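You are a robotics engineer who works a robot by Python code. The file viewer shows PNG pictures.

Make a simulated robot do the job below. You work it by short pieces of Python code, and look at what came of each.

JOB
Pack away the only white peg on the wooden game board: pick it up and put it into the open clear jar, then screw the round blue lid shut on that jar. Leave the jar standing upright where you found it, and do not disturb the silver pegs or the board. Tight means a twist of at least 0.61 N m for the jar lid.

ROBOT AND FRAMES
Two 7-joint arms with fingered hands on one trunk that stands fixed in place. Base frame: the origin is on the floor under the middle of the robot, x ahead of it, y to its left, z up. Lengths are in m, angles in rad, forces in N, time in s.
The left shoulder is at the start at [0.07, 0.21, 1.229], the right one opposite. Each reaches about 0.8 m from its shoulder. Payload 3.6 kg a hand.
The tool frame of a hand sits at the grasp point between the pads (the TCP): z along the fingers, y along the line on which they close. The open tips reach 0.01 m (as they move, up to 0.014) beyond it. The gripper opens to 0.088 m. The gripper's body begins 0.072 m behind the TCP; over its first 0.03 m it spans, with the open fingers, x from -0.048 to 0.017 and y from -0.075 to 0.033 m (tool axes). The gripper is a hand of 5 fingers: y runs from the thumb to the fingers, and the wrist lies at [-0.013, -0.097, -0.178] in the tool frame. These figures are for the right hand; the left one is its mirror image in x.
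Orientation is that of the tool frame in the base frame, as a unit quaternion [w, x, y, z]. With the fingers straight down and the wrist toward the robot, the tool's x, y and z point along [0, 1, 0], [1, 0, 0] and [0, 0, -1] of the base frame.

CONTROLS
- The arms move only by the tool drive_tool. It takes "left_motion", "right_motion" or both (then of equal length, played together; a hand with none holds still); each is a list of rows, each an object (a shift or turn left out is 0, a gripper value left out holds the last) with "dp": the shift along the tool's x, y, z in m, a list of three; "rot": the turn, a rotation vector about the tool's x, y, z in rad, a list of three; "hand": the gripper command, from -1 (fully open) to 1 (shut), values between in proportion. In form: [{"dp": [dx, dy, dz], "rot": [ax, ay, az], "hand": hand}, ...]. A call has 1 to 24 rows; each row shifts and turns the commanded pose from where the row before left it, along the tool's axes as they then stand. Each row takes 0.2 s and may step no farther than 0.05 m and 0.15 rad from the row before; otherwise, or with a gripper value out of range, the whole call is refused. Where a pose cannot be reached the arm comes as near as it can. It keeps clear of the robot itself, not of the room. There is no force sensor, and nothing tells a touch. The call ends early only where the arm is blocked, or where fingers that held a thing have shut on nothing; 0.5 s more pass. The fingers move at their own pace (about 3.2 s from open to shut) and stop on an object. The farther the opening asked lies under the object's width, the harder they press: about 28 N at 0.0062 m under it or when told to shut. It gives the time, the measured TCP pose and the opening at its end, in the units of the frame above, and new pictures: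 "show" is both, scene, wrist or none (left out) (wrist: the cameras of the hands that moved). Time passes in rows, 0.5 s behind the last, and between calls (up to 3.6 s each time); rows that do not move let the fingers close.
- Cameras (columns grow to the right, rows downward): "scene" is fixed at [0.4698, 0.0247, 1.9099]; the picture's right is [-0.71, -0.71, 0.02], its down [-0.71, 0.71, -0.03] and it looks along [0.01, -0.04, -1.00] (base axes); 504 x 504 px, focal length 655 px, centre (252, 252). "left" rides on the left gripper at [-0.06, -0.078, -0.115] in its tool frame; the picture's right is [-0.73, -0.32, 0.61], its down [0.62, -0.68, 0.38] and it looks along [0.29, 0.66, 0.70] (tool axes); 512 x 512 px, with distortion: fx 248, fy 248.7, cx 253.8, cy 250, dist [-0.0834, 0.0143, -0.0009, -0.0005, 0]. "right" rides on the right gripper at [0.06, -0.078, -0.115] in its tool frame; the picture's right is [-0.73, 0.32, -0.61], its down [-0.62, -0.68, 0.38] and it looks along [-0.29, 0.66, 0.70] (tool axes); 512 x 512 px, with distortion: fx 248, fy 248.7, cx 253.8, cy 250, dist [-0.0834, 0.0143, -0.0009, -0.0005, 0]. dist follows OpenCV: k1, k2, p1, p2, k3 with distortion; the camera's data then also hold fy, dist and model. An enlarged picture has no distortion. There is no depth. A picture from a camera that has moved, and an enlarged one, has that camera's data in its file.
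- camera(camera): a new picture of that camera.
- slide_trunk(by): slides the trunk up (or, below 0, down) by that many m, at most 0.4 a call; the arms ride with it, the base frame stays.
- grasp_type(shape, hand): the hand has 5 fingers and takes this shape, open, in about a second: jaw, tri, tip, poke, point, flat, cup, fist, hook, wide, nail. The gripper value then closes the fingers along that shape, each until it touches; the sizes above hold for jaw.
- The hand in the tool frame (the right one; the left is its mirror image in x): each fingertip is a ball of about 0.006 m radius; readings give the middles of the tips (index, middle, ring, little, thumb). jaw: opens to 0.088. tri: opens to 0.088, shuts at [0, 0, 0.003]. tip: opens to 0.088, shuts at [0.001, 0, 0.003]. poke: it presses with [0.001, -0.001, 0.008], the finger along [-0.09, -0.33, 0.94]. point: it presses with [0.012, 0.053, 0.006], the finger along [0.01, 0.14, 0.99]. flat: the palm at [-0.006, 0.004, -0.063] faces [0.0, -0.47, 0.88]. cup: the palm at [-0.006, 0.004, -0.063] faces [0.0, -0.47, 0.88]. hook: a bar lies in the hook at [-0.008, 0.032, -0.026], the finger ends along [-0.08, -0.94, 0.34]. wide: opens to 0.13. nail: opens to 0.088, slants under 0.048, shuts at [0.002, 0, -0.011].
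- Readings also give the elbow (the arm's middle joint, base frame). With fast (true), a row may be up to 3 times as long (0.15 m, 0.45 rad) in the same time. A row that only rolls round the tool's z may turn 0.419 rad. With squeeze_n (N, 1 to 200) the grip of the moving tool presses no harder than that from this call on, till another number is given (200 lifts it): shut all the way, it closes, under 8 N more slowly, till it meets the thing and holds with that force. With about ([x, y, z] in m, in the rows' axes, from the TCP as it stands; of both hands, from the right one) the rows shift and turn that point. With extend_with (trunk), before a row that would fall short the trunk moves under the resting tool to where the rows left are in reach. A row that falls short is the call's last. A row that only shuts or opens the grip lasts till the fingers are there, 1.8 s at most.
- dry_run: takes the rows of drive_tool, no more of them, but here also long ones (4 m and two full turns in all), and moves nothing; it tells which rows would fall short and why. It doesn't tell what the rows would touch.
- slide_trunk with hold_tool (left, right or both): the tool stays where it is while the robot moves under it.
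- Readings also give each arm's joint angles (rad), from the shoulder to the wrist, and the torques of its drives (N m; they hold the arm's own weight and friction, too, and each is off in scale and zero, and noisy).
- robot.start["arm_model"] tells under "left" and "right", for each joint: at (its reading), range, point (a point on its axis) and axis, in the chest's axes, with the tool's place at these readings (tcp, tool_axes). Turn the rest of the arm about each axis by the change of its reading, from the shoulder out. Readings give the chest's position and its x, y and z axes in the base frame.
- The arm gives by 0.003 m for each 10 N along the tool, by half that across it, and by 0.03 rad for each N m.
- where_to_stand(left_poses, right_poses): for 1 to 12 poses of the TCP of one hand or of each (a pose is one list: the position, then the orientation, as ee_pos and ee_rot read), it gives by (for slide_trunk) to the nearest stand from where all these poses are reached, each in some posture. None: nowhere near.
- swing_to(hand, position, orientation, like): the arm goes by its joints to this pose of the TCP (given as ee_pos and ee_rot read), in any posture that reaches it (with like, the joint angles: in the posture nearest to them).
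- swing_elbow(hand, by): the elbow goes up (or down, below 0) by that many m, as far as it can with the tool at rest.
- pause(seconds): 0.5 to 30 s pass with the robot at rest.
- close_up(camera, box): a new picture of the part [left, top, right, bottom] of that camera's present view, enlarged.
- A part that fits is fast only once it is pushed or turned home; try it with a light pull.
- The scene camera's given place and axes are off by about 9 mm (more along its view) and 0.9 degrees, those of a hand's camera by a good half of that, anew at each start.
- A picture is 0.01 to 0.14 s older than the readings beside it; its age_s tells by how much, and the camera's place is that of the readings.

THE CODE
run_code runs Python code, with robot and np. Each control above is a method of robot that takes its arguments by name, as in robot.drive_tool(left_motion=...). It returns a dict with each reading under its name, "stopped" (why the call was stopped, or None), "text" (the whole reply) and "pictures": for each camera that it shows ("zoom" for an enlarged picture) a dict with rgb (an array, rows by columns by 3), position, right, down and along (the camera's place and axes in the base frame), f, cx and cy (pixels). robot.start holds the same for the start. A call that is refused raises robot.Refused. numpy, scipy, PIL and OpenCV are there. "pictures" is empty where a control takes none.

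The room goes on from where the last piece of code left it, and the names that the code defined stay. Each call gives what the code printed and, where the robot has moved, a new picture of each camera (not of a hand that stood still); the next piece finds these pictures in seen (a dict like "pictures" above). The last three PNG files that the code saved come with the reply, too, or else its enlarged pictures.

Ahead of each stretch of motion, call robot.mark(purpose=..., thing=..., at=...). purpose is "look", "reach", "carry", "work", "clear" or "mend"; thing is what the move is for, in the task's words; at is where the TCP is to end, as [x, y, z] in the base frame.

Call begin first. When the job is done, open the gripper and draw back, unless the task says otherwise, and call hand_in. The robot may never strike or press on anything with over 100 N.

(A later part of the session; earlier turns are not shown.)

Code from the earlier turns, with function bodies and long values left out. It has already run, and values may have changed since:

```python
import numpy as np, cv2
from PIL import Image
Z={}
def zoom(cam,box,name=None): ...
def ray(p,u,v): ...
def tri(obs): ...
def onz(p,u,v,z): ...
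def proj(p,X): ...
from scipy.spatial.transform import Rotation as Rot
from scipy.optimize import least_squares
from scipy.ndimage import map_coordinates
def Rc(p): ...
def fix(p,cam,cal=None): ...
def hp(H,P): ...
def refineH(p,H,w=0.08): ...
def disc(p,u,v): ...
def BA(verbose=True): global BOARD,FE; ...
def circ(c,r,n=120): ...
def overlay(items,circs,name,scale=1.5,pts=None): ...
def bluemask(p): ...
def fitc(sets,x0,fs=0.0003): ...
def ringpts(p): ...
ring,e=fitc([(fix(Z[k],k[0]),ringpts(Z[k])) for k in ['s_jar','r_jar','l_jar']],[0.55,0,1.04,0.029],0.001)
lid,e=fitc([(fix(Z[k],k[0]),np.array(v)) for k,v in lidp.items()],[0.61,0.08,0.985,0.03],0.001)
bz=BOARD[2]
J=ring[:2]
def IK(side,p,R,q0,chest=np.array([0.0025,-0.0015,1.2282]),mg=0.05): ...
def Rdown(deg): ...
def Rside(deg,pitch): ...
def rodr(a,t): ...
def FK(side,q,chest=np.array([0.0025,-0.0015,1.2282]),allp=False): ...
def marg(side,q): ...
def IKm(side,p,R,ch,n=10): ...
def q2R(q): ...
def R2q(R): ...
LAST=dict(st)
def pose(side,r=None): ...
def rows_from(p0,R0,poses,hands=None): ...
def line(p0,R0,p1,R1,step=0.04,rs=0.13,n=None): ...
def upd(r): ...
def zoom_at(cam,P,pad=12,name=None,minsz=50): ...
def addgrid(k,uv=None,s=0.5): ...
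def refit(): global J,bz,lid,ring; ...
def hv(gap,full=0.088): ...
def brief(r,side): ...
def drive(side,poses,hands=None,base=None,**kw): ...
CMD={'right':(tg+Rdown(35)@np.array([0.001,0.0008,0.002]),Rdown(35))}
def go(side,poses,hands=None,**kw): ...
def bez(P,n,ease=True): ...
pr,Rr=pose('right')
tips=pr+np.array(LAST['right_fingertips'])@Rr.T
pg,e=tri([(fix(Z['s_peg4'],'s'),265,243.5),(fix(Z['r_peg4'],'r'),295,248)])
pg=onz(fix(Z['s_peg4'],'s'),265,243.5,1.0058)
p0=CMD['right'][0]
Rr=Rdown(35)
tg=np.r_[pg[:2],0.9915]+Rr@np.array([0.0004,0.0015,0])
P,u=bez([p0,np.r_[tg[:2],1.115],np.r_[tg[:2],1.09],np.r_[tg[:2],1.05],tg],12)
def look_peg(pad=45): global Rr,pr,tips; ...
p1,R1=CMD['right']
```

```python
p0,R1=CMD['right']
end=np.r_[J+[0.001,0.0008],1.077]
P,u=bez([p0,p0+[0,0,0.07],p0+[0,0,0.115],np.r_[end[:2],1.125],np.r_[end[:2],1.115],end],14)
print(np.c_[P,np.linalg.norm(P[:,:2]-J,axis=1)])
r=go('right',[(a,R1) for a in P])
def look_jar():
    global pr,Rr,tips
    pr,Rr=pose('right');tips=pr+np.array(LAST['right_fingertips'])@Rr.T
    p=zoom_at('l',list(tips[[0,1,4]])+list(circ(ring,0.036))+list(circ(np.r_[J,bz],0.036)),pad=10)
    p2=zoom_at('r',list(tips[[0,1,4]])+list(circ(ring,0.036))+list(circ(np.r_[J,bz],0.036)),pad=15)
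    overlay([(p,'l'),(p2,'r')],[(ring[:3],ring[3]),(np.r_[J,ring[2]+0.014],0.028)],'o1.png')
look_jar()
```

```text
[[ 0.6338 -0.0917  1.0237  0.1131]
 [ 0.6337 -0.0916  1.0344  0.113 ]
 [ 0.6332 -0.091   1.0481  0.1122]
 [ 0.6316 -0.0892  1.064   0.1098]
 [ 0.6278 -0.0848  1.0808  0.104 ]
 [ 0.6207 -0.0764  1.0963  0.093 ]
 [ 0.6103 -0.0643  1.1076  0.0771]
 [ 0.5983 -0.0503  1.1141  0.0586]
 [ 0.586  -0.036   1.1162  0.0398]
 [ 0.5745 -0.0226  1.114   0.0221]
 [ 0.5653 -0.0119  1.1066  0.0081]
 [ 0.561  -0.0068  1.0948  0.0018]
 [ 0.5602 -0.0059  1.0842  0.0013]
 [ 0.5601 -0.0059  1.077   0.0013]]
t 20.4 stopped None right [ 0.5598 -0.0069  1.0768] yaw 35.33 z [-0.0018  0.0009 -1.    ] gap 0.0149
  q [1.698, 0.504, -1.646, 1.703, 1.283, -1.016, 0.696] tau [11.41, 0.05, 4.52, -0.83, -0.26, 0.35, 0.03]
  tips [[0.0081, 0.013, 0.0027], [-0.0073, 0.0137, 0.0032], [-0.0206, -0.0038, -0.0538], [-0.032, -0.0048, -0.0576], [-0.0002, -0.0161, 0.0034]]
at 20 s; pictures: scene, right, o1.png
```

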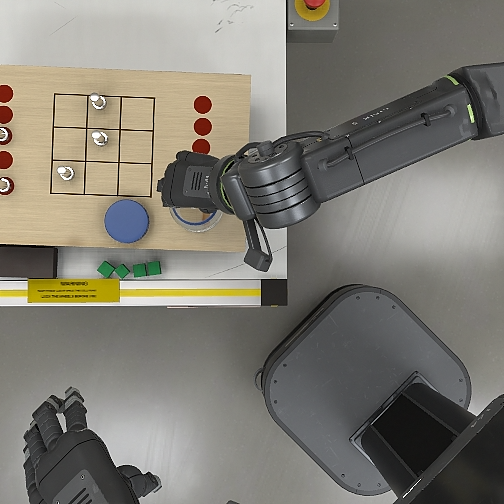

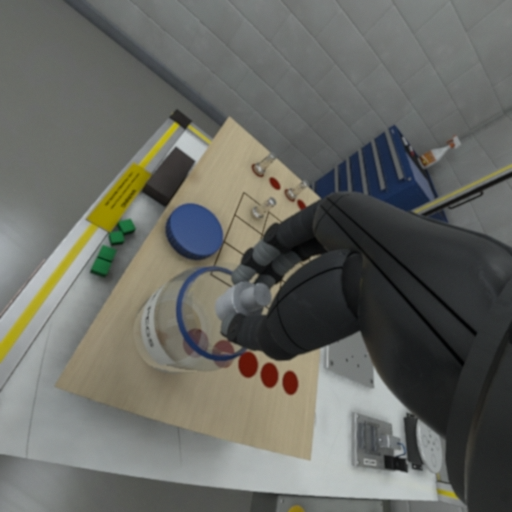

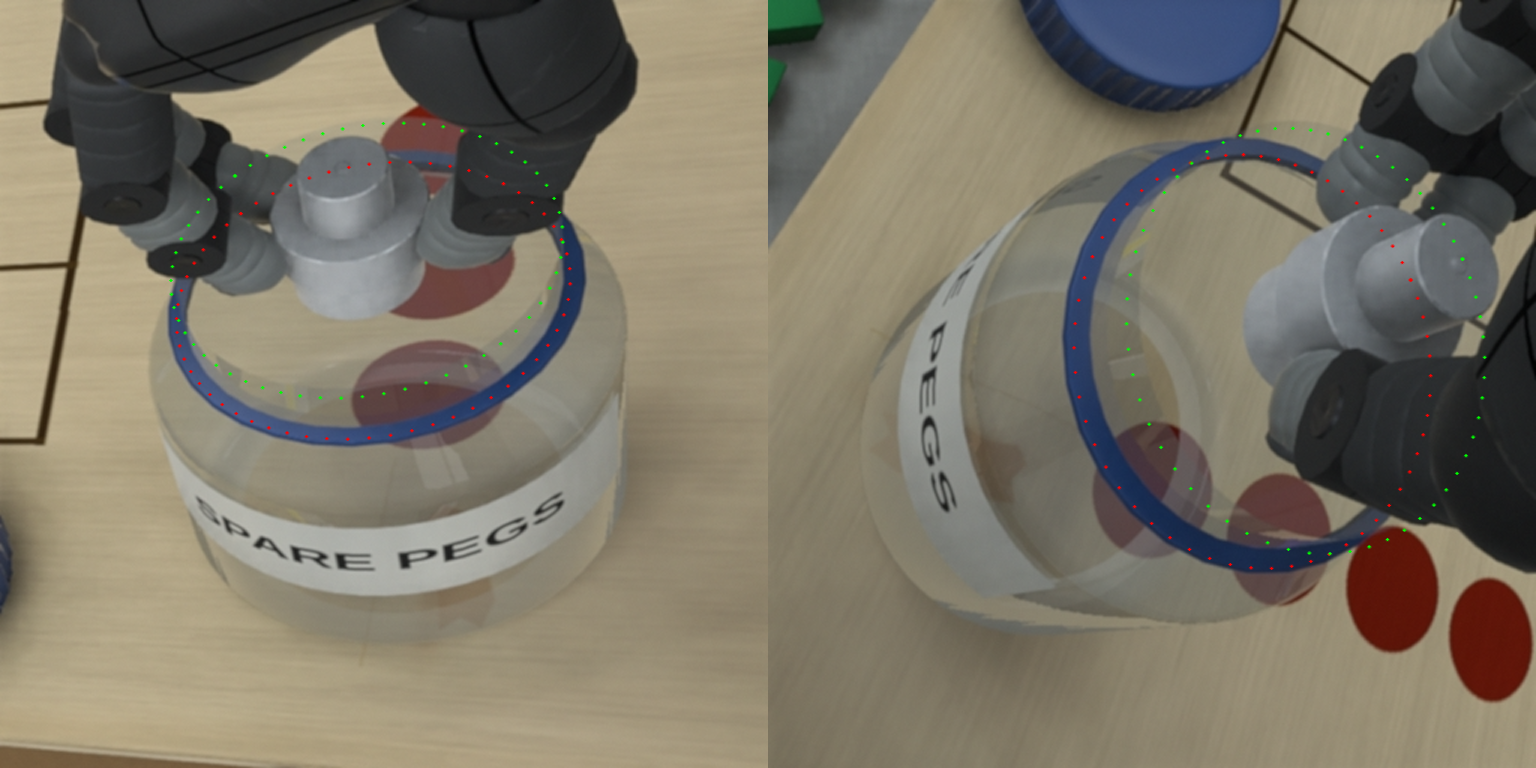

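```python
p0,R1=CMD['right']
robot.mark(purpose='clear',thing='white peg',at=(p0+[0,0,0.025]).tolist())
r=go('right',[(p0,R1),(p0,R1),(p0+[0,0,0.008],R1),(p0+[0,0,0.025],R1)],[hv(0.03),None,hv(0.05),-1])
look_jar()
ph_,Rh_=np.array([0.6482,-0.1163,1.0895]),q2R([0.0,0.463,0.886,-0.001])
def intool(obs): 
    X,e=tri([(fix(Z[k],k[0]),u,v) for k,u,v in obs]);return Rh_.T@(X-ph_),e
print('thumb ball',intool([('l_rh',338,125),('s_rh2',522/1.5,420/1.5)]))
print('thumb IP cap',intool([('l_rh',410,241),('s_rh2',634/1.5,539/1.5),('r_rh2',(1050-768)/1.5,592/1.5)]))
print('index DIP cap',intool([('l_rh',78,316),('s_rh2',97/1.5,482/1.5),('r_rh2',(1232-768)/1.5,72/1.5)]))
print('index PIP cap',intool([('l_rh',91,274),('s_rh2',123/1.5,461/1.5),('r_rh2',(1294-768)/1.5,36/1.5)]))
# side view of the open hand, mapped on the tool's plane x=0
def sideview(p,cam,pt,Rt,x=0.0,name='o2.png',circles=[]):
    ys=np.arange(-0.09,0.09,0.00025);zs=np.arange(-0.12,0.05,0.00025)
    Y,Zz=np.meshgrid(ys,zs);W=pt+np.stack([np.full(Y.size,x),Y.ravel(),Zz.ravel()],1)@Rt.T
    uv=proj(fix(p,cam),W).astype(np.float32)-.5
    im=cv2.remap(p['rgb'],uv[:,0].reshape(Y.shape),uv[:,1].reshape(Y.shape),cv2.INTER_LINEAR)
    im=(255*(im/255.)**0.6).astype(np.uint8)
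    for cy,cz,rr in circles: cv2.circle(im,(int((cy+0.09)/0.00025),int((cz+0.12)/0.00025)),int(rr/0.00025),(255,0,0),1)
    Image.fromarray(im).save(name)
sideview(Z['l_rh'],'l',ph_,Rh_,0.003,circles=[(0,0,0.0365)])
```

```text
t 22.9 stopped None right [ 0.5602 -0.0057  1.1033] yaw 35.33 z [-0.0018  0.0009 -1.    ] gap 0.0853
  q [1.733, 0.503, -1.611, 1.688, 1.337, -1.058, 0.665] tau [11.94, -0.23, 4.6, -1.51, -0.16, 0.25, -0.04]
  tips [[0.0082, 0.0489, 0.0027], [-0.0074, 0.049, 0.0042], [-0.0209, -0.0057, -0.0458], [-0.0301, -0.0067, -0.0523], [-0.0002, -0.048, 0.0013]]
thumb ball (array([ 0.0047, -0.0259, -0.0626]), [np.float64(0.0004), np.float64(0.0004)])
thumb IP cap (array([ 0.008 , -0.0451, -0.0169]), [np.float64(0.0007), np.float64(0.0008), np.float64(0.0013)])
index DIP cap (array([ 0.0133,  0.0444, -0.011 ]), [np.float64(0.0005), np.float64(0.0004), np.float64(0.0004)])
index PIP cap (array([ 0.0142,  0.038 , -0.0308]), [np.float64(0.0005), np.float64(0.0004), np.float64(0.0004)])
at 23 s; pictures: scene, right, o1.png, o2.png
```

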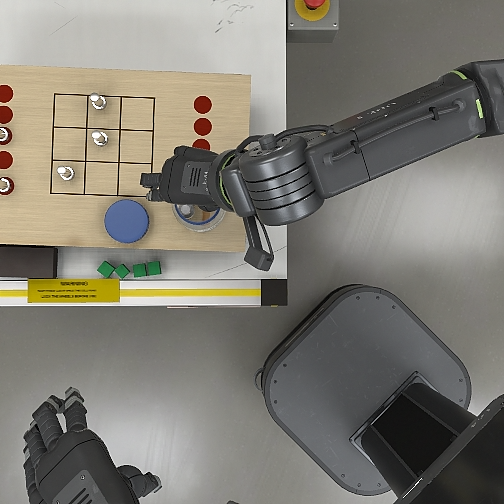

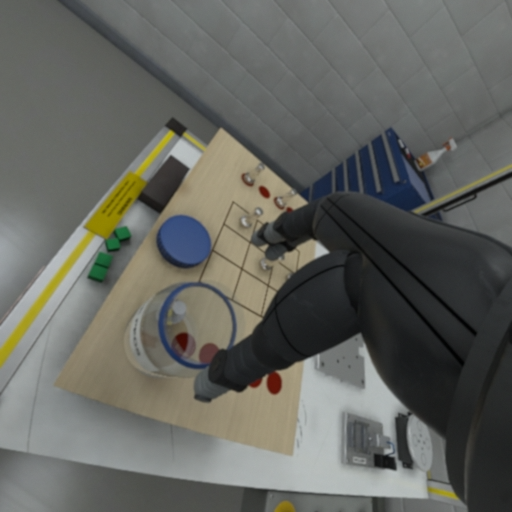

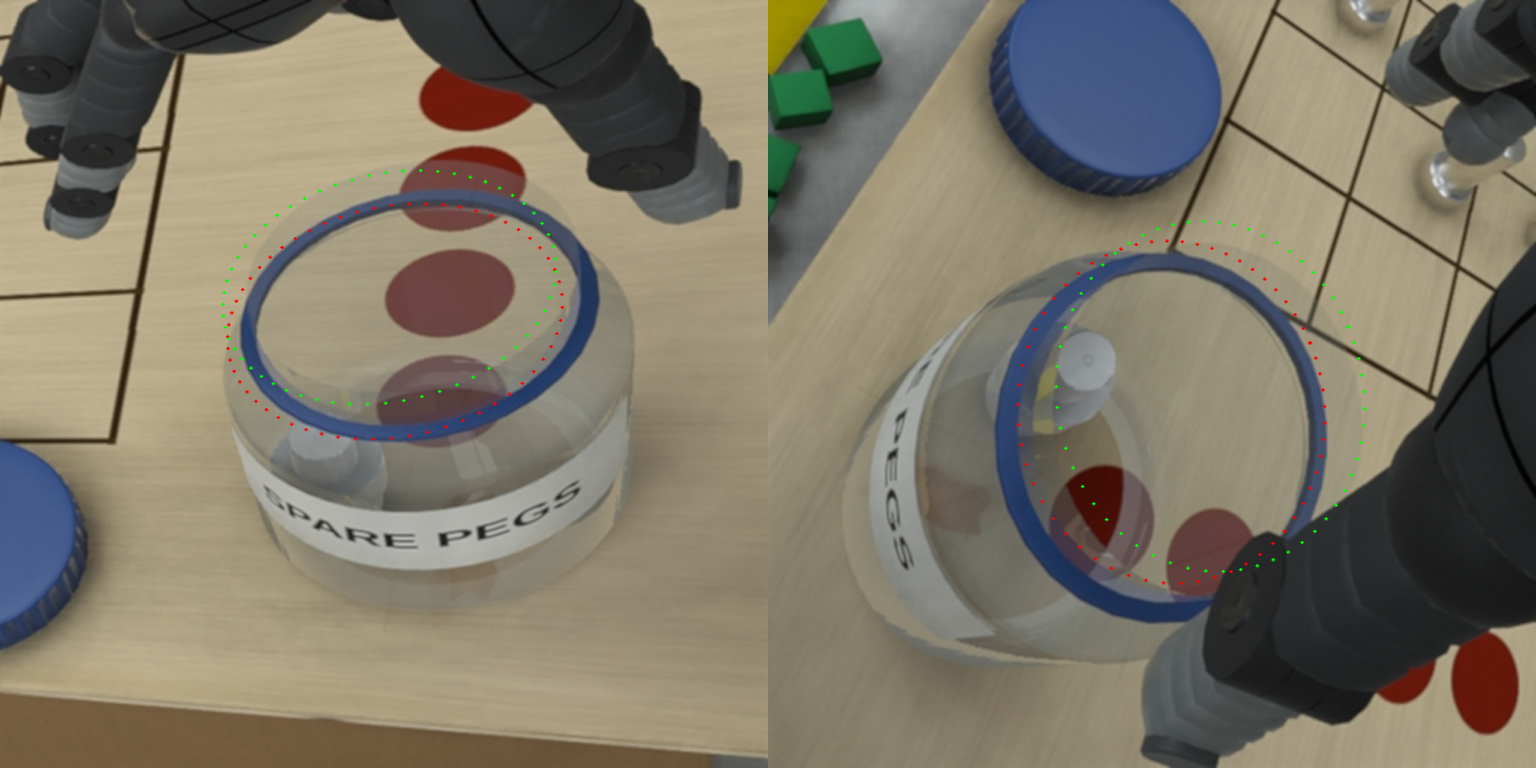

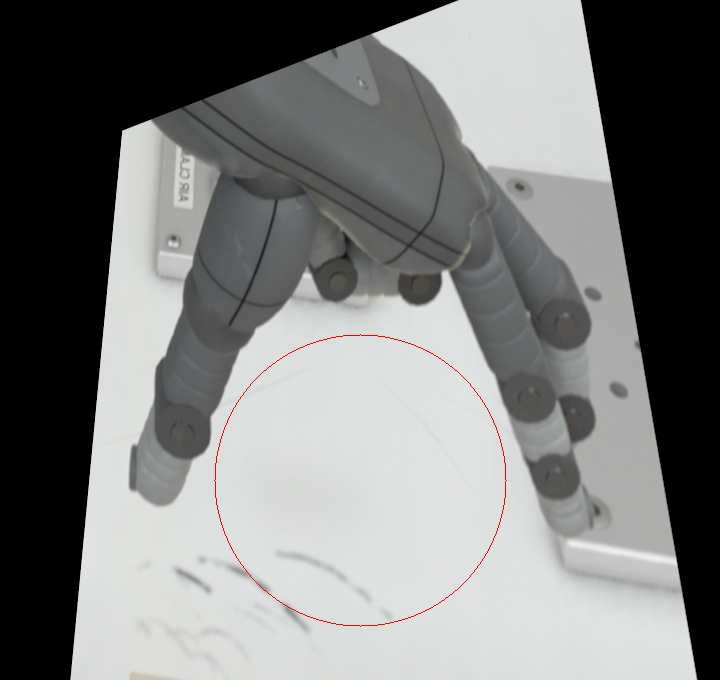

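```python
def measure_ring(cams='lr',x0=None):
    sets=[]
    for c in cams:
        p=zoom_at(c,circ(ring,0.036),pad=4);q=fix(p,c);uv=ringpts(p);sets.append((q,uv))
        P=np.array([onz(q,u,v,ring[2]) for u,v in uv])
        rr=least_squares(lambda x:np.linalg.norm(P[:,:2]-x[:2],axis=1)-x[2],np.r_[J,0.029],loss='cauchy',f_scale=0.0003);print(c,rr.x,np.median(abs(rr.fun)))
    if len(cams)>1:
        x,e=fitc(sets,ring,0.0005);print(x,e);return x
    return np.r_[rr.x[:2],ring[2],rr.x[2]]
J0=J.copy()
x=measure_ring('lr')
J=x[:2].copy();ring[:2]=J
def seg(a,b,r,n=4): return [np.r_[np.array(a)+(np.array(b)-np.array(a))*t,r] for t in np.linspace(0,1,n)]
HS=np.array(seg([0.005,0.049,0.002],[0.007,0.038,-0.031],0.007)+seg([0.007,0.038,-0.031],[0.008,0.022,-0.062],0.008)+
 seg([-0.009,0.05,0.003],[-0.009,0.054,-0.03],0.008)+seg([-0.023,0.05,0],[-0.024,0.05,-0.033],0.008)+seg([-0.036,0.048,-0.016],[-0.04,0.02,-0.07],0.007)+
 seg([0,-0.05,0.001],[0.001,-0.036,-0.04],0.008)+[np.array([0.004,-0.026,-0.06,0.016])]+
 seg([0.005,0.012,-0.075],[-0.033,0.012,-0.078],0.015)+seg([0,-0.03,-0.095],[-0.028,-0.03,-0.095],0.02)+seg([-0.013,-0.055,-0.122],[-0.013,-0.097,-0.178],0.042,3)+[np.array([0.066,-0.088,-0.126,0.028])])
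def clear_jar(p,R,side='right'):
    H=HS*([1,1,1,1] if side=='right' else [-1,1,1,1]);W=p+H[:,:3]@R.T
    rad=np.linalg.norm(W[:,:2]-J,axis=1);d=[]
    for rr,top in [(0.0365,bz+0.07),(0.031,bz+0.097)]:
        dz=np.maximum(W[:,2]-top,0);dr=rad-rr;d.append(np.where(dz>0,np.hypot(np.maximum(dr,0),dz),dr)-H[:,3])
    return np.min(d),(W[:,2]-H[:,3]).min()-bz
Rj=Rside(75,10);pj=np.r_[J,bz+0.046]+Rj[:,2]*0.001
zh=np.r_[Rj[:2,2],0];zh/=np.linalg.norm(zh)
pre=pj-zh*0.035+[0,0,0.004]
p0,R0=CMD['right']
P,u=bez([p0,p0-zh*0.05+[0,0,0.025],pre-zh*0.06+[0,0,0.07],pre-zh*0.05+[0,0,0.005],pre],18)
w=Rot.from_matrix(R0.T@Rj).as_rotvec();ur=np.clip(np.arange(1,19)/15,0,1);ur=0.5*ur+0.5*(3*ur**2-2*ur**3)
posesJ=[(a,R0@Rot.from_rotvec(w*t).as_matrix()) for a,t in zip(P,ur)]
for a,R in posesJ+[(pj,Rj)]: print(a,np.round(clear_jar(a,R),4))
rows=rows_from(p0,R0,posesJ);print(max(np.linalg.norm(x['rot']) for x in rows))
print(robot.dry_run(right_motion=rows_from(p0,R0,posesJ+[(pj,Rj)]))['text'])
```

```text
l [ 0.5573 -0.0103  0.0288] 6.326490309305037e-05
r [ 0.557  -0.0063  0.0268] 1.40989577651629e-10
[ 0.5656 -0.0164  1.0357  0.03  ] 6.236487444473762e-05
[ 0.5591 -0.0096  1.1038] [0.0302 0.123 ]
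[ 0.5577 -0.0152  1.106 ] [0.0312 0.1239]
[ 0.556  -0.0225  1.1079] [0.0327 0.1244]
[ 0.554  -0.0313  1.1091] [0.034  0.1242]
[ 0.552  -0.0413  1.1087] [0.0342 0.1227]
[ 0.5499 -0.0519  1.1062] [0.0333 0.1194]
[ 0.5481 -0.0625  1.1012] [0.0322 0.114 ]
[ 0.5467 -0.072   1.0936] [0.0323 0.1064]
[ 0.5458 -0.0795  1.0836] [0.0337 0.0951]
[ 0.5454 -0.0842  1.0721] [0.0346 0.0798]
[ 0.5458 -0.0858  1.06  ] [0.0372 0.063 ]
[ 0.5468 -0.0841  1.0483] [0.0364 0.0472]
[ 0.5484 -0.0796  1.0383] [0.0327 0.0335]
[ 0.5503 -0.0731  1.0306] [0.0294 0.0228]
[ 0.5523 -0.0659  1.0255] [0.0254 0.0153]
[ 0.5542 -0.0591  1.0224] [0.0206 0.0123]
[ 0.5557 -0.0533  1.0209] [0.017  0.0108]
[ 0.5568 -0.0492  1.0203] [0.0146 0.0102]
[ 0.5659 -0.0154  1.0163] [0.0017 0.0062]
0.13377904178441216
every row is in reach
right fingertips at the last pose, as now bent (base frame): [[0.614, -0.025, 1.024], [0.613, -0.027, 1.009], [0.547, -0.062, 1.004], [0.544, -0.07, 0.995], [0.519, -0.003, 1.017]]
at 23 s; pictures: scene, 095_zoom.png, 097_zoom.png
```

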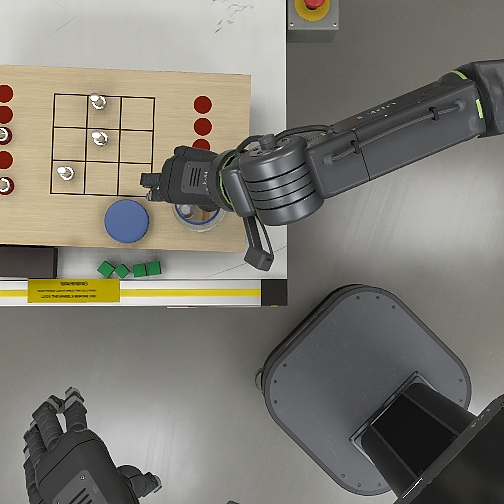

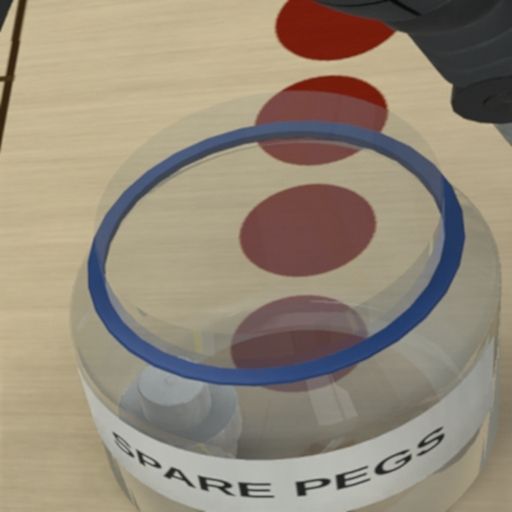

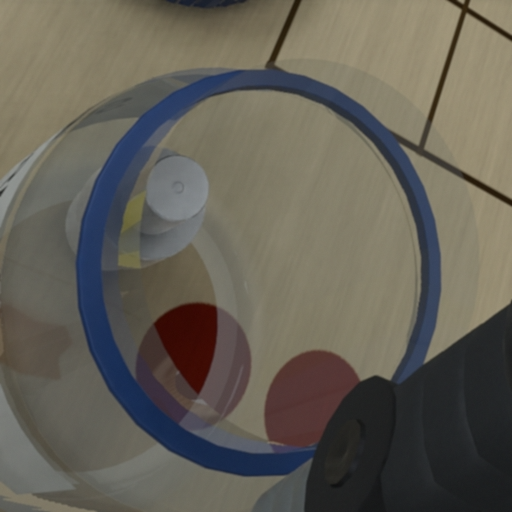

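```python
def ring_rad(p,cam,c,z,w=0.009):
    q=fix(p,cam);m=bluemask(p).astype(float);out=[]
    rs=np.linspace(0.029-w,0.029+w,120)
    for a in np.linspace(0,2*np.pi,120,endpoint=False):
        P=np.stack([c[0]+rs*np.cos(a),c[1]+rs*np.sin(a),np.full(len(rs),z)],1);uv=proj(q,P)
        if uv.min()<1 or uv.max()>m.shape[0]-1: continue
        v=map_coordinates(m,[uv[:,1]-.5,uv[:,0]-.5],order=1)
        if v[0]>0 or v[-1]>0 or v.sum()*(rs[1]-rs[0])<0.002: continue
        out.append(proj(q,v@P/v.sum())[0])
    return q,np.array(out)
def measure_ring(cams='lr',w=0.009):
    res=[]
    for c in cams:
        p=zoom_at(c,circ(ring,0.04),pad=4);q,uv=ring_rad(p,c,J,ring[2],w)
        P=np.array([onz(q,u,v,ring[2]) for u,v in uv])
        rr=least_squares(lambda x:np.linalg.norm(P[:,:2]-x[:2],axis=1)-x[2],np.r_[J,0.029],loss='cauchy',f_scale=0.0005);print(c,len(uv),rr.x,np.median(abs(rr.fun)));res.append(rr.x)
    return np.mean(res,0)
J=np.array([0.5573,-0.0103]);ring[:2]=J
x=measure_ring('lrs')
J=x[:2].copy();ring[:2]=J;print(J)
```

```text
l 120 [ 0.5571 -0.0103  0.0289] 6.01049198870867e-05
r 106 [ 0.5562 -0.0097  0.0287] 8.783206042102185e-05
s 50 [ 0.5573 -0.0097  0.029 ] 6.084783737884958e-05
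[ 0.5569 -0.0099]
at 23 s; pictures: 101_zoom.png, 103_zoom.png, 105_zoom.png
```

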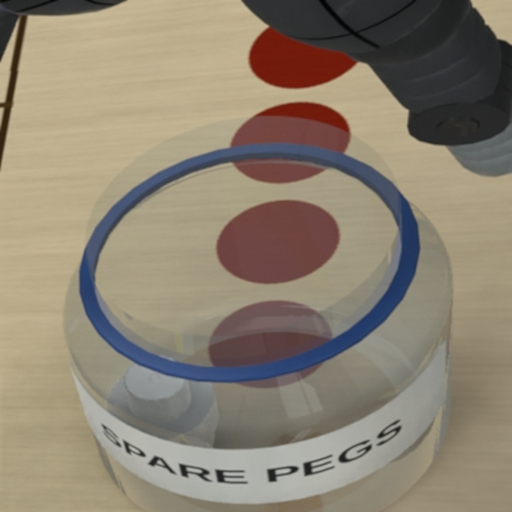

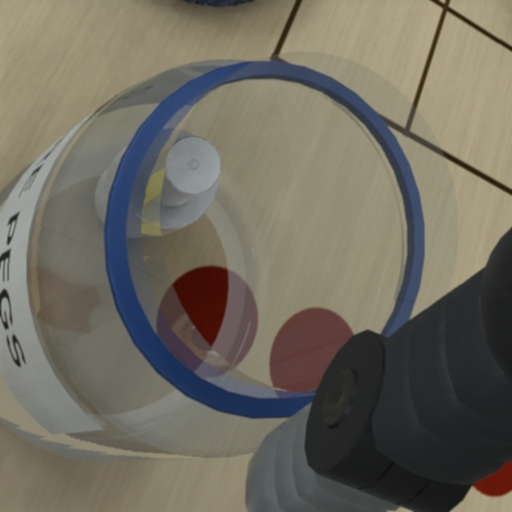

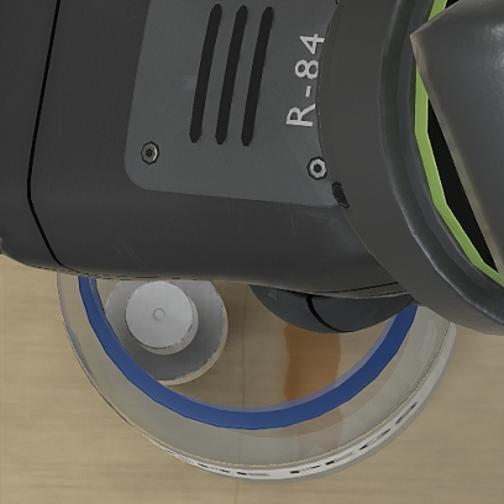

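```python
pj=np.r_[J,bz+0.046]+Rj[:,2]*0.001
pre=pj-zh*0.03+[0,0,0.004]
p0,R0=CMD['right']
P,u=bez([p0,p0-zh*0.05+[0,0,0.02],pre-zh*0.055+[0,0,0.07],pre-zh*0.05+[0,0,0.005],pre],18)
posesJ=[(a,R0@Rot.from_rotvec(w*t).as_matrix()) for a,t in zip(P,ur)]
cl=np.array([clear_jar(a,R) for a,R in posesJ]);print(cl.min(0));assert cl.min()>0.008
d=robot.dry_run(right_motion=rows_from(p0,R0,posesJ+[(pj,Rj)]))['text'];assert d.startswith('every row'),d
robot.mark(purpose='reach',thing='clear jar',at=pj.tolist())
upd(robot.grasp_type(shape='jaw',hand='right'))
r=go('right',posesJ,[-1]*18)
print(r['right_elbow'],r['chest position'])
def look3():
    global pr,Rr,tips
    pr,Rr=pose('right');tips=pr+np.array(LAST['right_fingertips'])@Rr.T
    pts=list(tips)+list(circ(ring,0.036))+list(circ(np.r_[J,bz],0.036))
    p=zoom_at('l',pts,pad=15);p2=zoom_at('s',pts,pad=20)
    overlay([(p,'l'),(p2,'s')],[(ring[:3],ring[3])],'o1.png',pts=tips)
look3()
```

```text
[0.0121 0.0102]
t 27.8 stopped None right [ 0.5496 -0.0393  1.0217] yaw -14.84 z [ 0.2519  0.9523 -0.1722] gap 0.0865
  q [0.478, 0.703, -0.813, 1.932, 0.218, -0.346, 2.073] tau [8.12, 2.16, 3.26, 4.97, -0.22, 0.45, 0.01]
  tips [[0.007, 0.0496, 0.0018], [-0.0085, 0.0502, 0.0041], [-0.0236, 0.0497, 0.0005], [-0.0361, 0.0453, -0.0149], [0.0002, -0.0502, 0.0012]]
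[0.2032, -0.3895, 1.0171] [0.0027, 0.0002, 1.2285]
at 28 s; pictures: scene, right, o1.png
```

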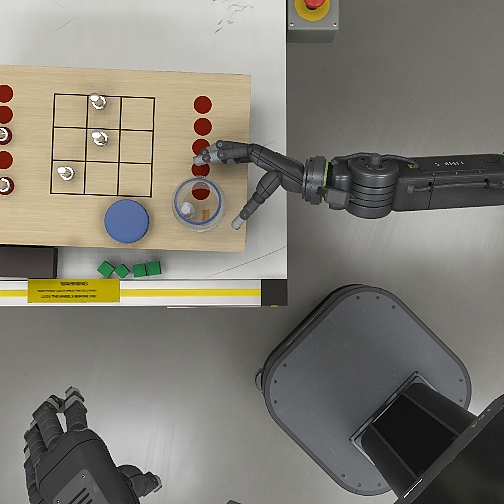

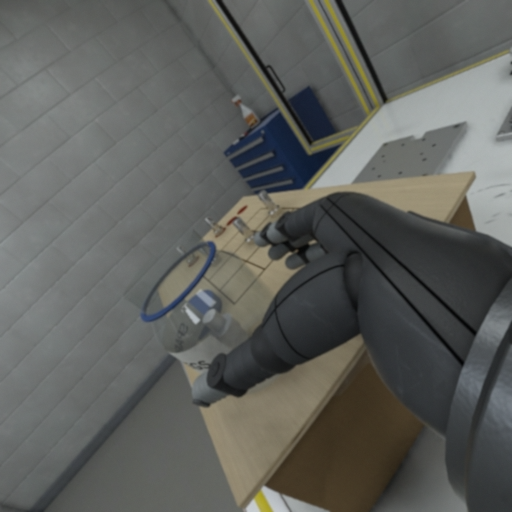

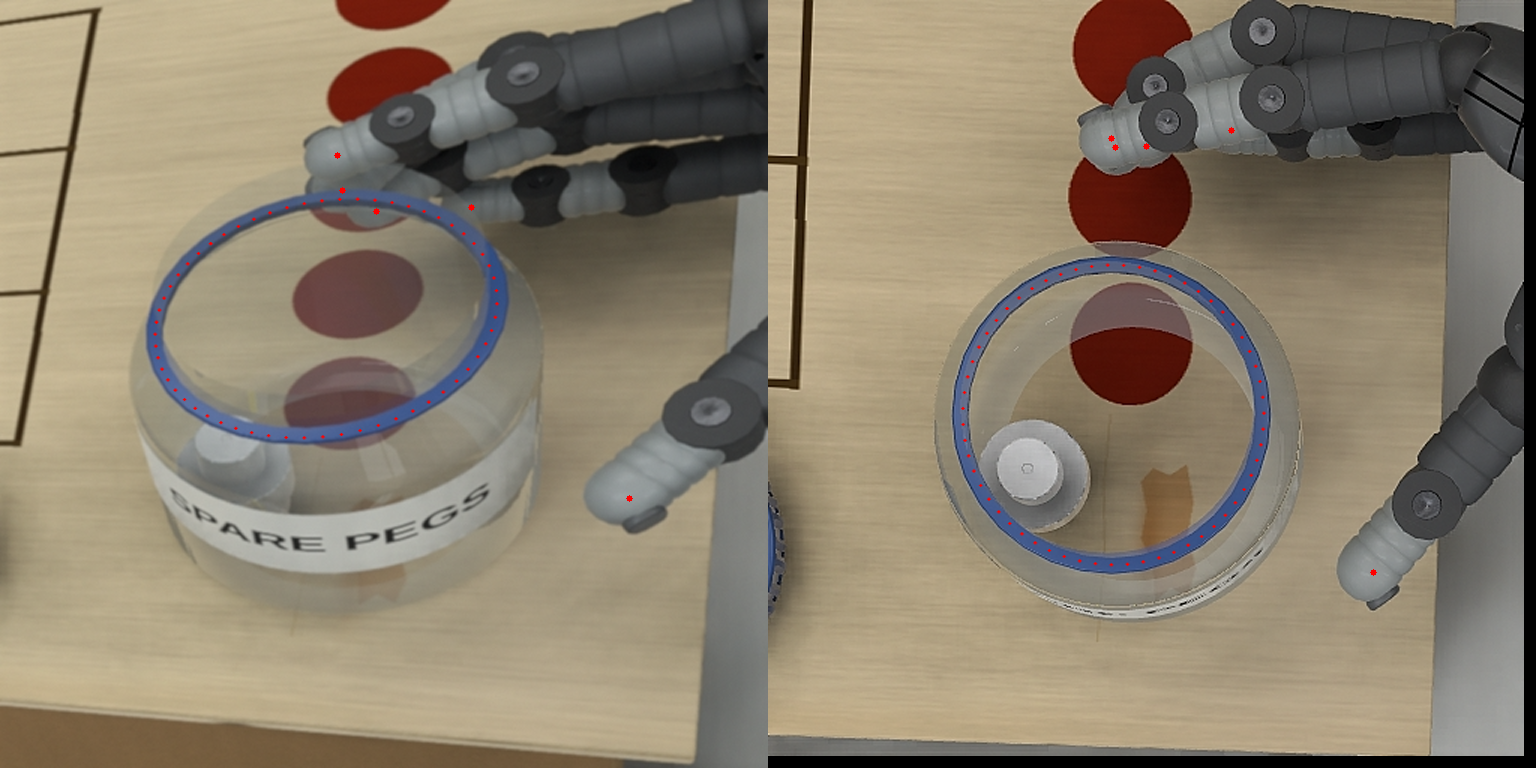

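```python
pj=np.r_[J,bz+0.046]+Rj[:,2]*0.003+Rj[:,1]*0.0005
p0,R0=CMD['right']
r=go('right',[(p0+(pj-p0)*t,Rj) for t in [0.3,0.62,0.87,1.0]])
look3()
```

```text
t 29.0 stopped None right [ 0.5587 -0.0084  1.0179] yaw -14.84 z [ 0.2519  0.9523 -0.1722] gap 0.0865
  q [0.499, 0.595, -0.829, 1.878, 0.185, -0.384, 2.046] tau [8.5, 1.39, 3.26, 5.19, -0.2, 0.46, -0.07]
  tips [[0.007, 0.0496, 0.0018], [-0.0085, 0.0502, 0.0041], [-0.0236, 0.0497, 0.0005], [-0.0361, 0.0453, -0.0149], [0.0002, -0.0502, 0.0012]]
at 29 s; pictures: scene, right, o1.png
```

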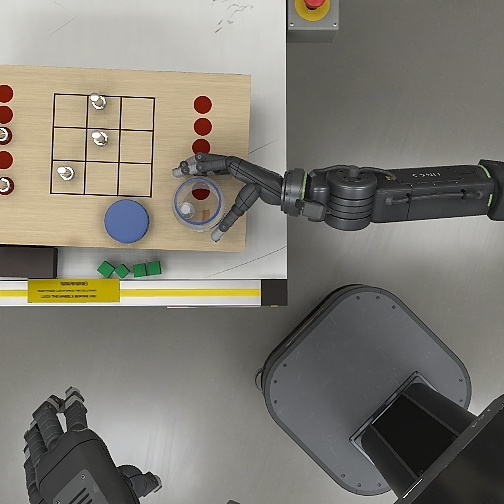

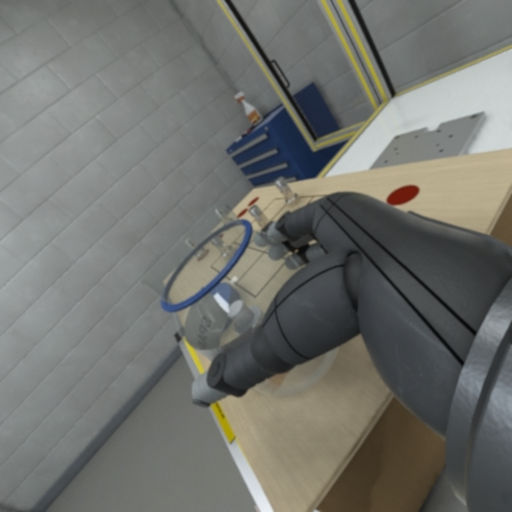

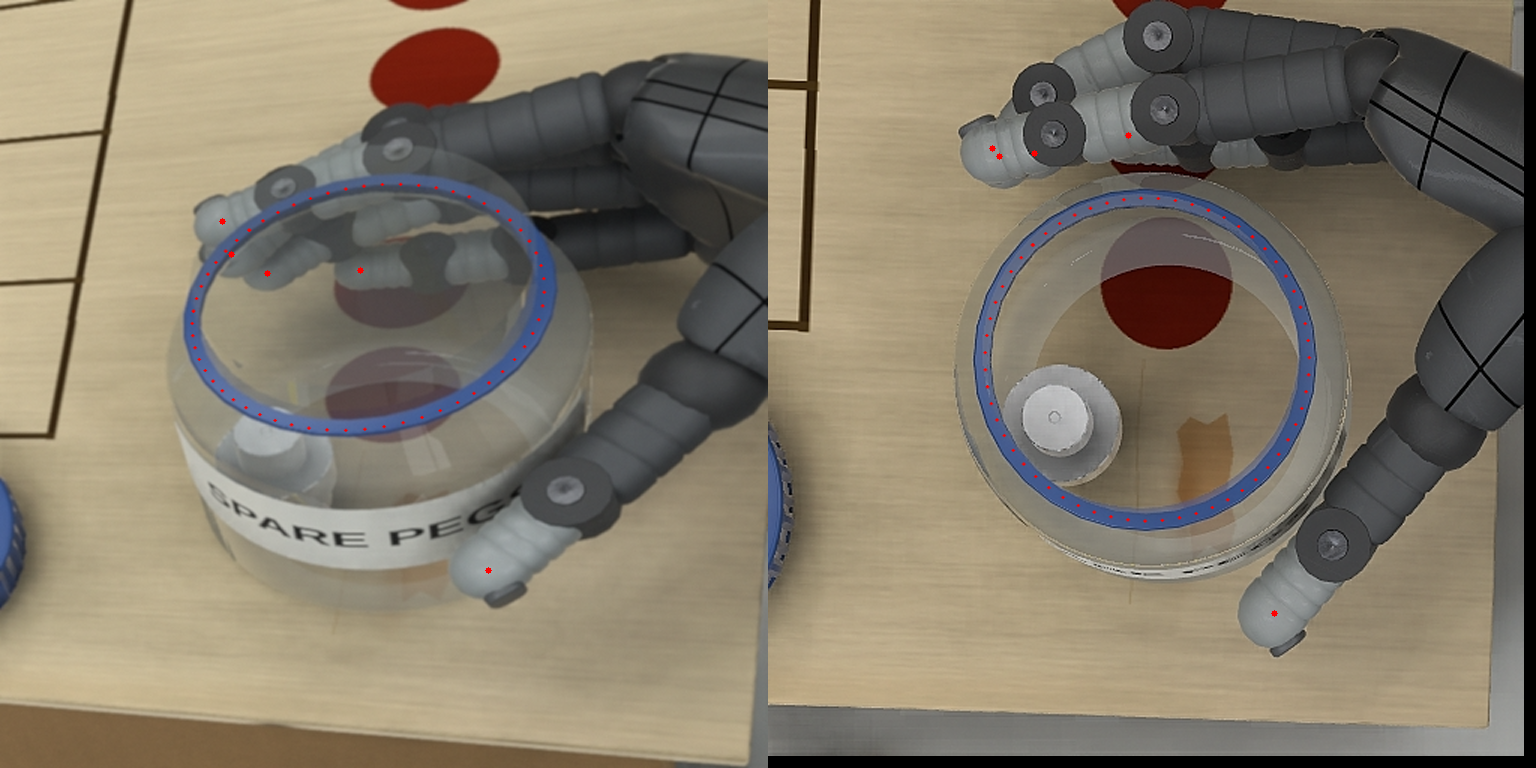

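```python
r=go('right',[CMD['right']]*2,[1,None],squeeze_n=7)
look3()
```

```text
t 30.8 stopped None right [ 0.5587 -0.0085  1.0181] yaw -14.88 z [ 0.2529  0.9519 -0.1727] gap 0.0643
  q [0.499, 0.595, -0.829, 1.878, 0.185, -0.384, 2.046] tau [7.81, 1.85, 3.11, 5.01, -0.14, 0.42, -0.04]
  tips [[0.0051, 0.0371, 0.0045], [-0.009, 0.0368, 0.0034], [-0.0234, 0.038, 0.0001], [-0.036, 0.034, -0.0096], [0.001, -0.0407, 0.0026]]
at 31 s; pictures: scene, right, o1.png
```

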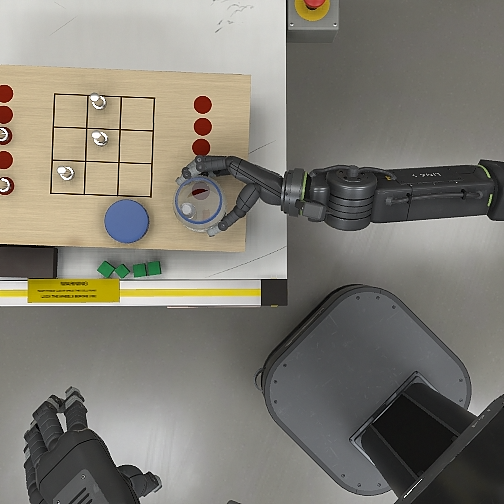

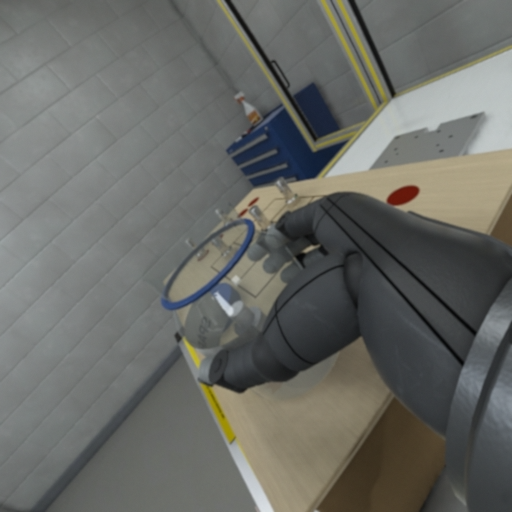

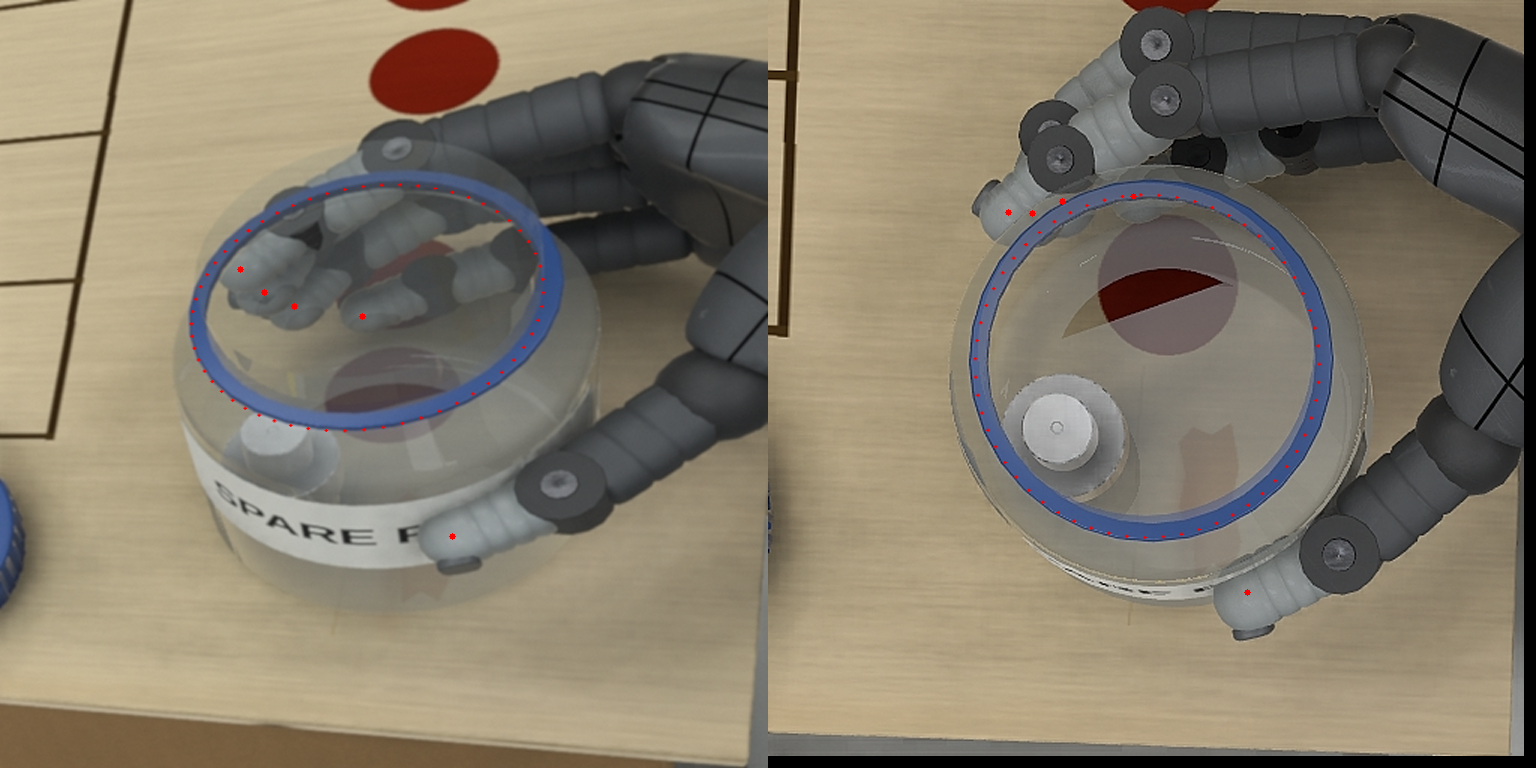

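```python
r=go('right',[CMD['right']],[1],squeeze_n=28)
x=measure_ring('lrs');J=x[:2].copy();ring[:2]=J
look3()
if r['right_finger_gap']>0.055:
    ch=np.array(LAST['chest position'])
    ph=np.r_[lid[:2]+[-0.004,0.006],1.075];Rl=Rdown(-45)
    q1,e=IK('left',ph,Rl,np.array([1.78,0.45,-1.8,1.71,1.24,-0.95,0.91]),ch);print(q1,e)
    q0=np.array(LAST['left_joint angles'])
    for t in np.linspace(0,1,11):
        a,b=FK('left',q0+(q1-q0)*t,ch);print(a,np.round(clear_jar(a,b,'left'),3))
```

```text
t 31.6 stopped None right [ 0.5588 -0.0085  1.0181] yaw -14.83 z [ 0.252   0.952  -0.1739] gap 0.0607
  q [0.501, 0.595, -0.829, 1.878, 0.185, -0.384, 2.046] tau [7.56, 1.29, 2.91, 4.93, -0.12, 0.41, -0.01]
  tips [[0.0041, 0.036, 0.0024], [-0.0103, 0.0369, 0.0033], [-0.0234, 0.038, 0.0001], [-0.036, 0.034, -0.0096], [0.0028, -0.0395, 0.0021]]
l 120 [ 0.5597 -0.0139  0.0284] 0.0003394450270784704
r 48 [ 0.564  -0.0117  0.0307] 0.0006090118872729387
s 120 [ 0.5591 -0.013   0.0288] 0.00011649655347744856
[ 1.6564  0.6083 -1.6279  1.4645  1.5911 -0.9271  0.0861] 8.255626754666463e-05
[0.4318 0.1922 1.3535] [0.332 0.372]
[0.4411 0.2904 1.3654] [0.405 0.382]
[0.4433 0.3724 1.3466] [0.456 0.363]
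[0.4512 0.4254 1.3022] [0.472 0.319]
[0.4715 0.4417 1.2444] [0.457 0.257]
[0.5035 0.42   1.1872] [0.415 0.198]
[0.5398 0.3661 1.141 ] [0.346 0.151]
[0.5714 0.2913 1.1097] [0.263 0.122]
[0.5924 0.2102 1.0909] [0.178 0.106]
[0.6034 0.1373 1.0801] [0.106 0.098]
[0.6108 0.0839 1.075 ] [0.062 0.094]
at 32 s; pictures: scene, right, o1.png
```

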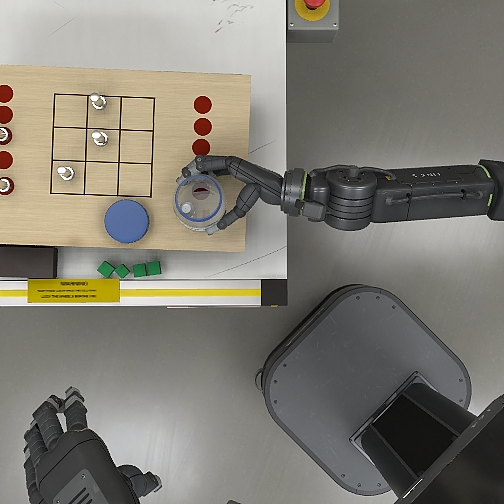

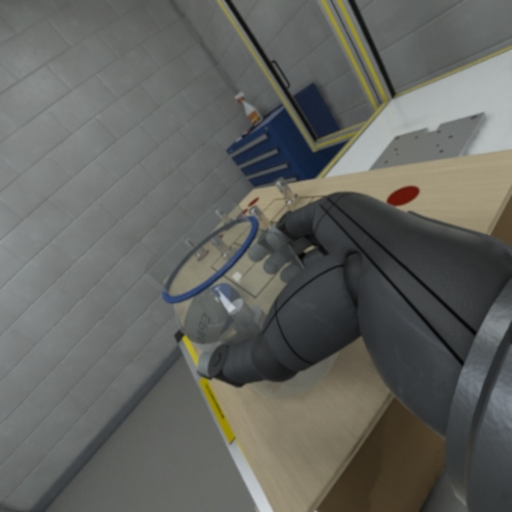

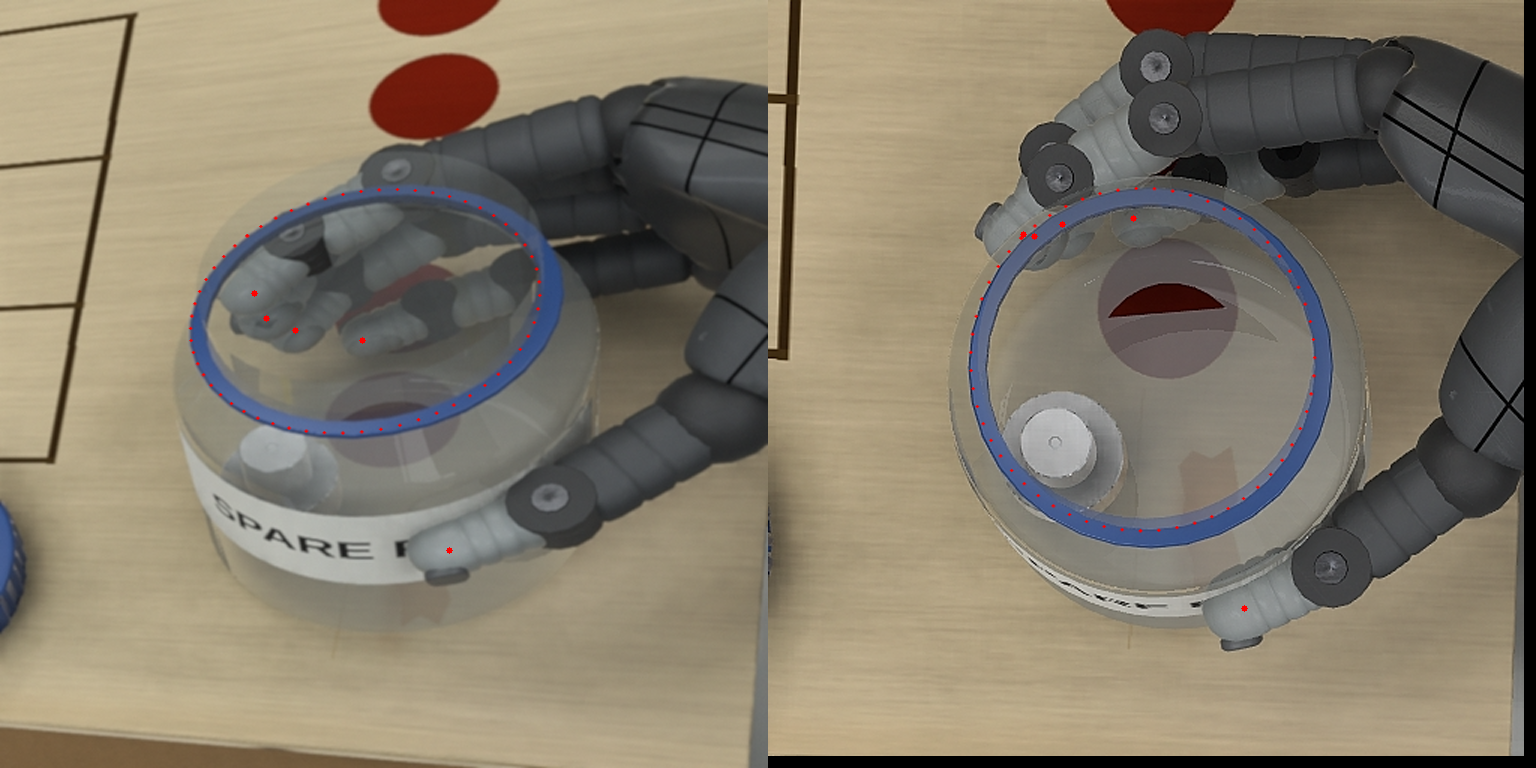

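```python
def frame_n(n):
    n=np.array(n,float)/np.linalg.norm(n);e1=np.array([1.,0,0]);e1=e1-n*(e1@n);e1/=np.linalg.norm(e1);return e1,np.cross(n,e1),n
def circ3(c,n,r,k=120,h=0):
    e1,e2,n=frame_n(n);t=np.linspace(0,2*np.pi,k,endpoint=False)
    return np.array(c)+h*n+r*(np.outer(np.cos(t),e1)+np.outer(np.sin(t),e2))
def ring3(pics,x0,verbose=True,W=0.006):
    x=np.array(x0,float)
    for it in range(3):
        data=[]
        for p,cam in pics:
            q=fix(p,cam);m=bluemask(p).astype(float)
            C=circ3(x[:3],[x[3],x[4],1],0.0288);uv=proj(q,C)
            tn=np.roll(uv,-1,0)-np.roll(uv,1,0);nn=np.stack([tn[:,1],-tn[:,0]],1);nn/=np.linalg.norm(nn,axis=1,keepdims=True)
            sc=q['f']/((x[:3]-q['position'])@q['along']);s=np.linspace(-W,W,100)*sc
            I=[];U=[]
            for i in range(len(uv)):
                L=uv[i]+np.outer(s,nn[i])
                if L.min()<1 or L.max()>m.shape[0]-1: continue
                v=map_coordinates(m,[L[:,1]-.5,L[:,0]-.5],order=1)
                if v[0]>0 or v[-1]>0 or v.sum()*2*W/100<0.0018: continue
                I.append(i);U.append(v@L/v.sum())
            if I: data.append((q,np.array(I),np.array(U),nn[I],sc))
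        def res(y):
            C=circ3(y[:3],[y[3],y[4],1],0.0288)
            return np.concatenate([((proj(q,C[I])-U)*n).sum(1)/sc for q,I,U,n,sc in data])
        r=least_squares(res,x,loss='cauchy',f_scale=0.0005,x_scale=[.001]*3+[.02]*2);x=r.x
    if verbose: print('ring c',x[:3],'tilt deg',np.degrees(x[3:]),[len(d[1]) for d in data],'res',round(np.median(abs(r.fun)),5))
    return x
print('baseline');ring3([(Z[k],k[0]) for k in ['s_jar','l_jar','r_jar']],np.r_[J0,ring[2],0,0])
pics=[(zoom_at(c,circ(ring,0.04),pad=4),c) for c in 'slr']
RG=ring3(pics[:2],np.r_[0.559,-0.013,ring[2],0,0])
RG=ring3(pics,RG)
```

```text
baseline
ring c [ 0.559  -0.0067  1.0531] tilt deg [ 0.0939 -0.2193] [120, 120, 108] res 0.00014
ring c [ 0.5588 -0.0131  1.0548] tilt deg [ 2.9652 -1.797 ] [120, 120] res 0.00013
ring c [ 0.5591 -0.0133  1.0541] tilt deg [ 2.7168 -2.6344] [120, 120, 59] res 0.00018
at 32 s; pictures: 139_zoom.png, 141_zoom.png, 143_zoom.png
```

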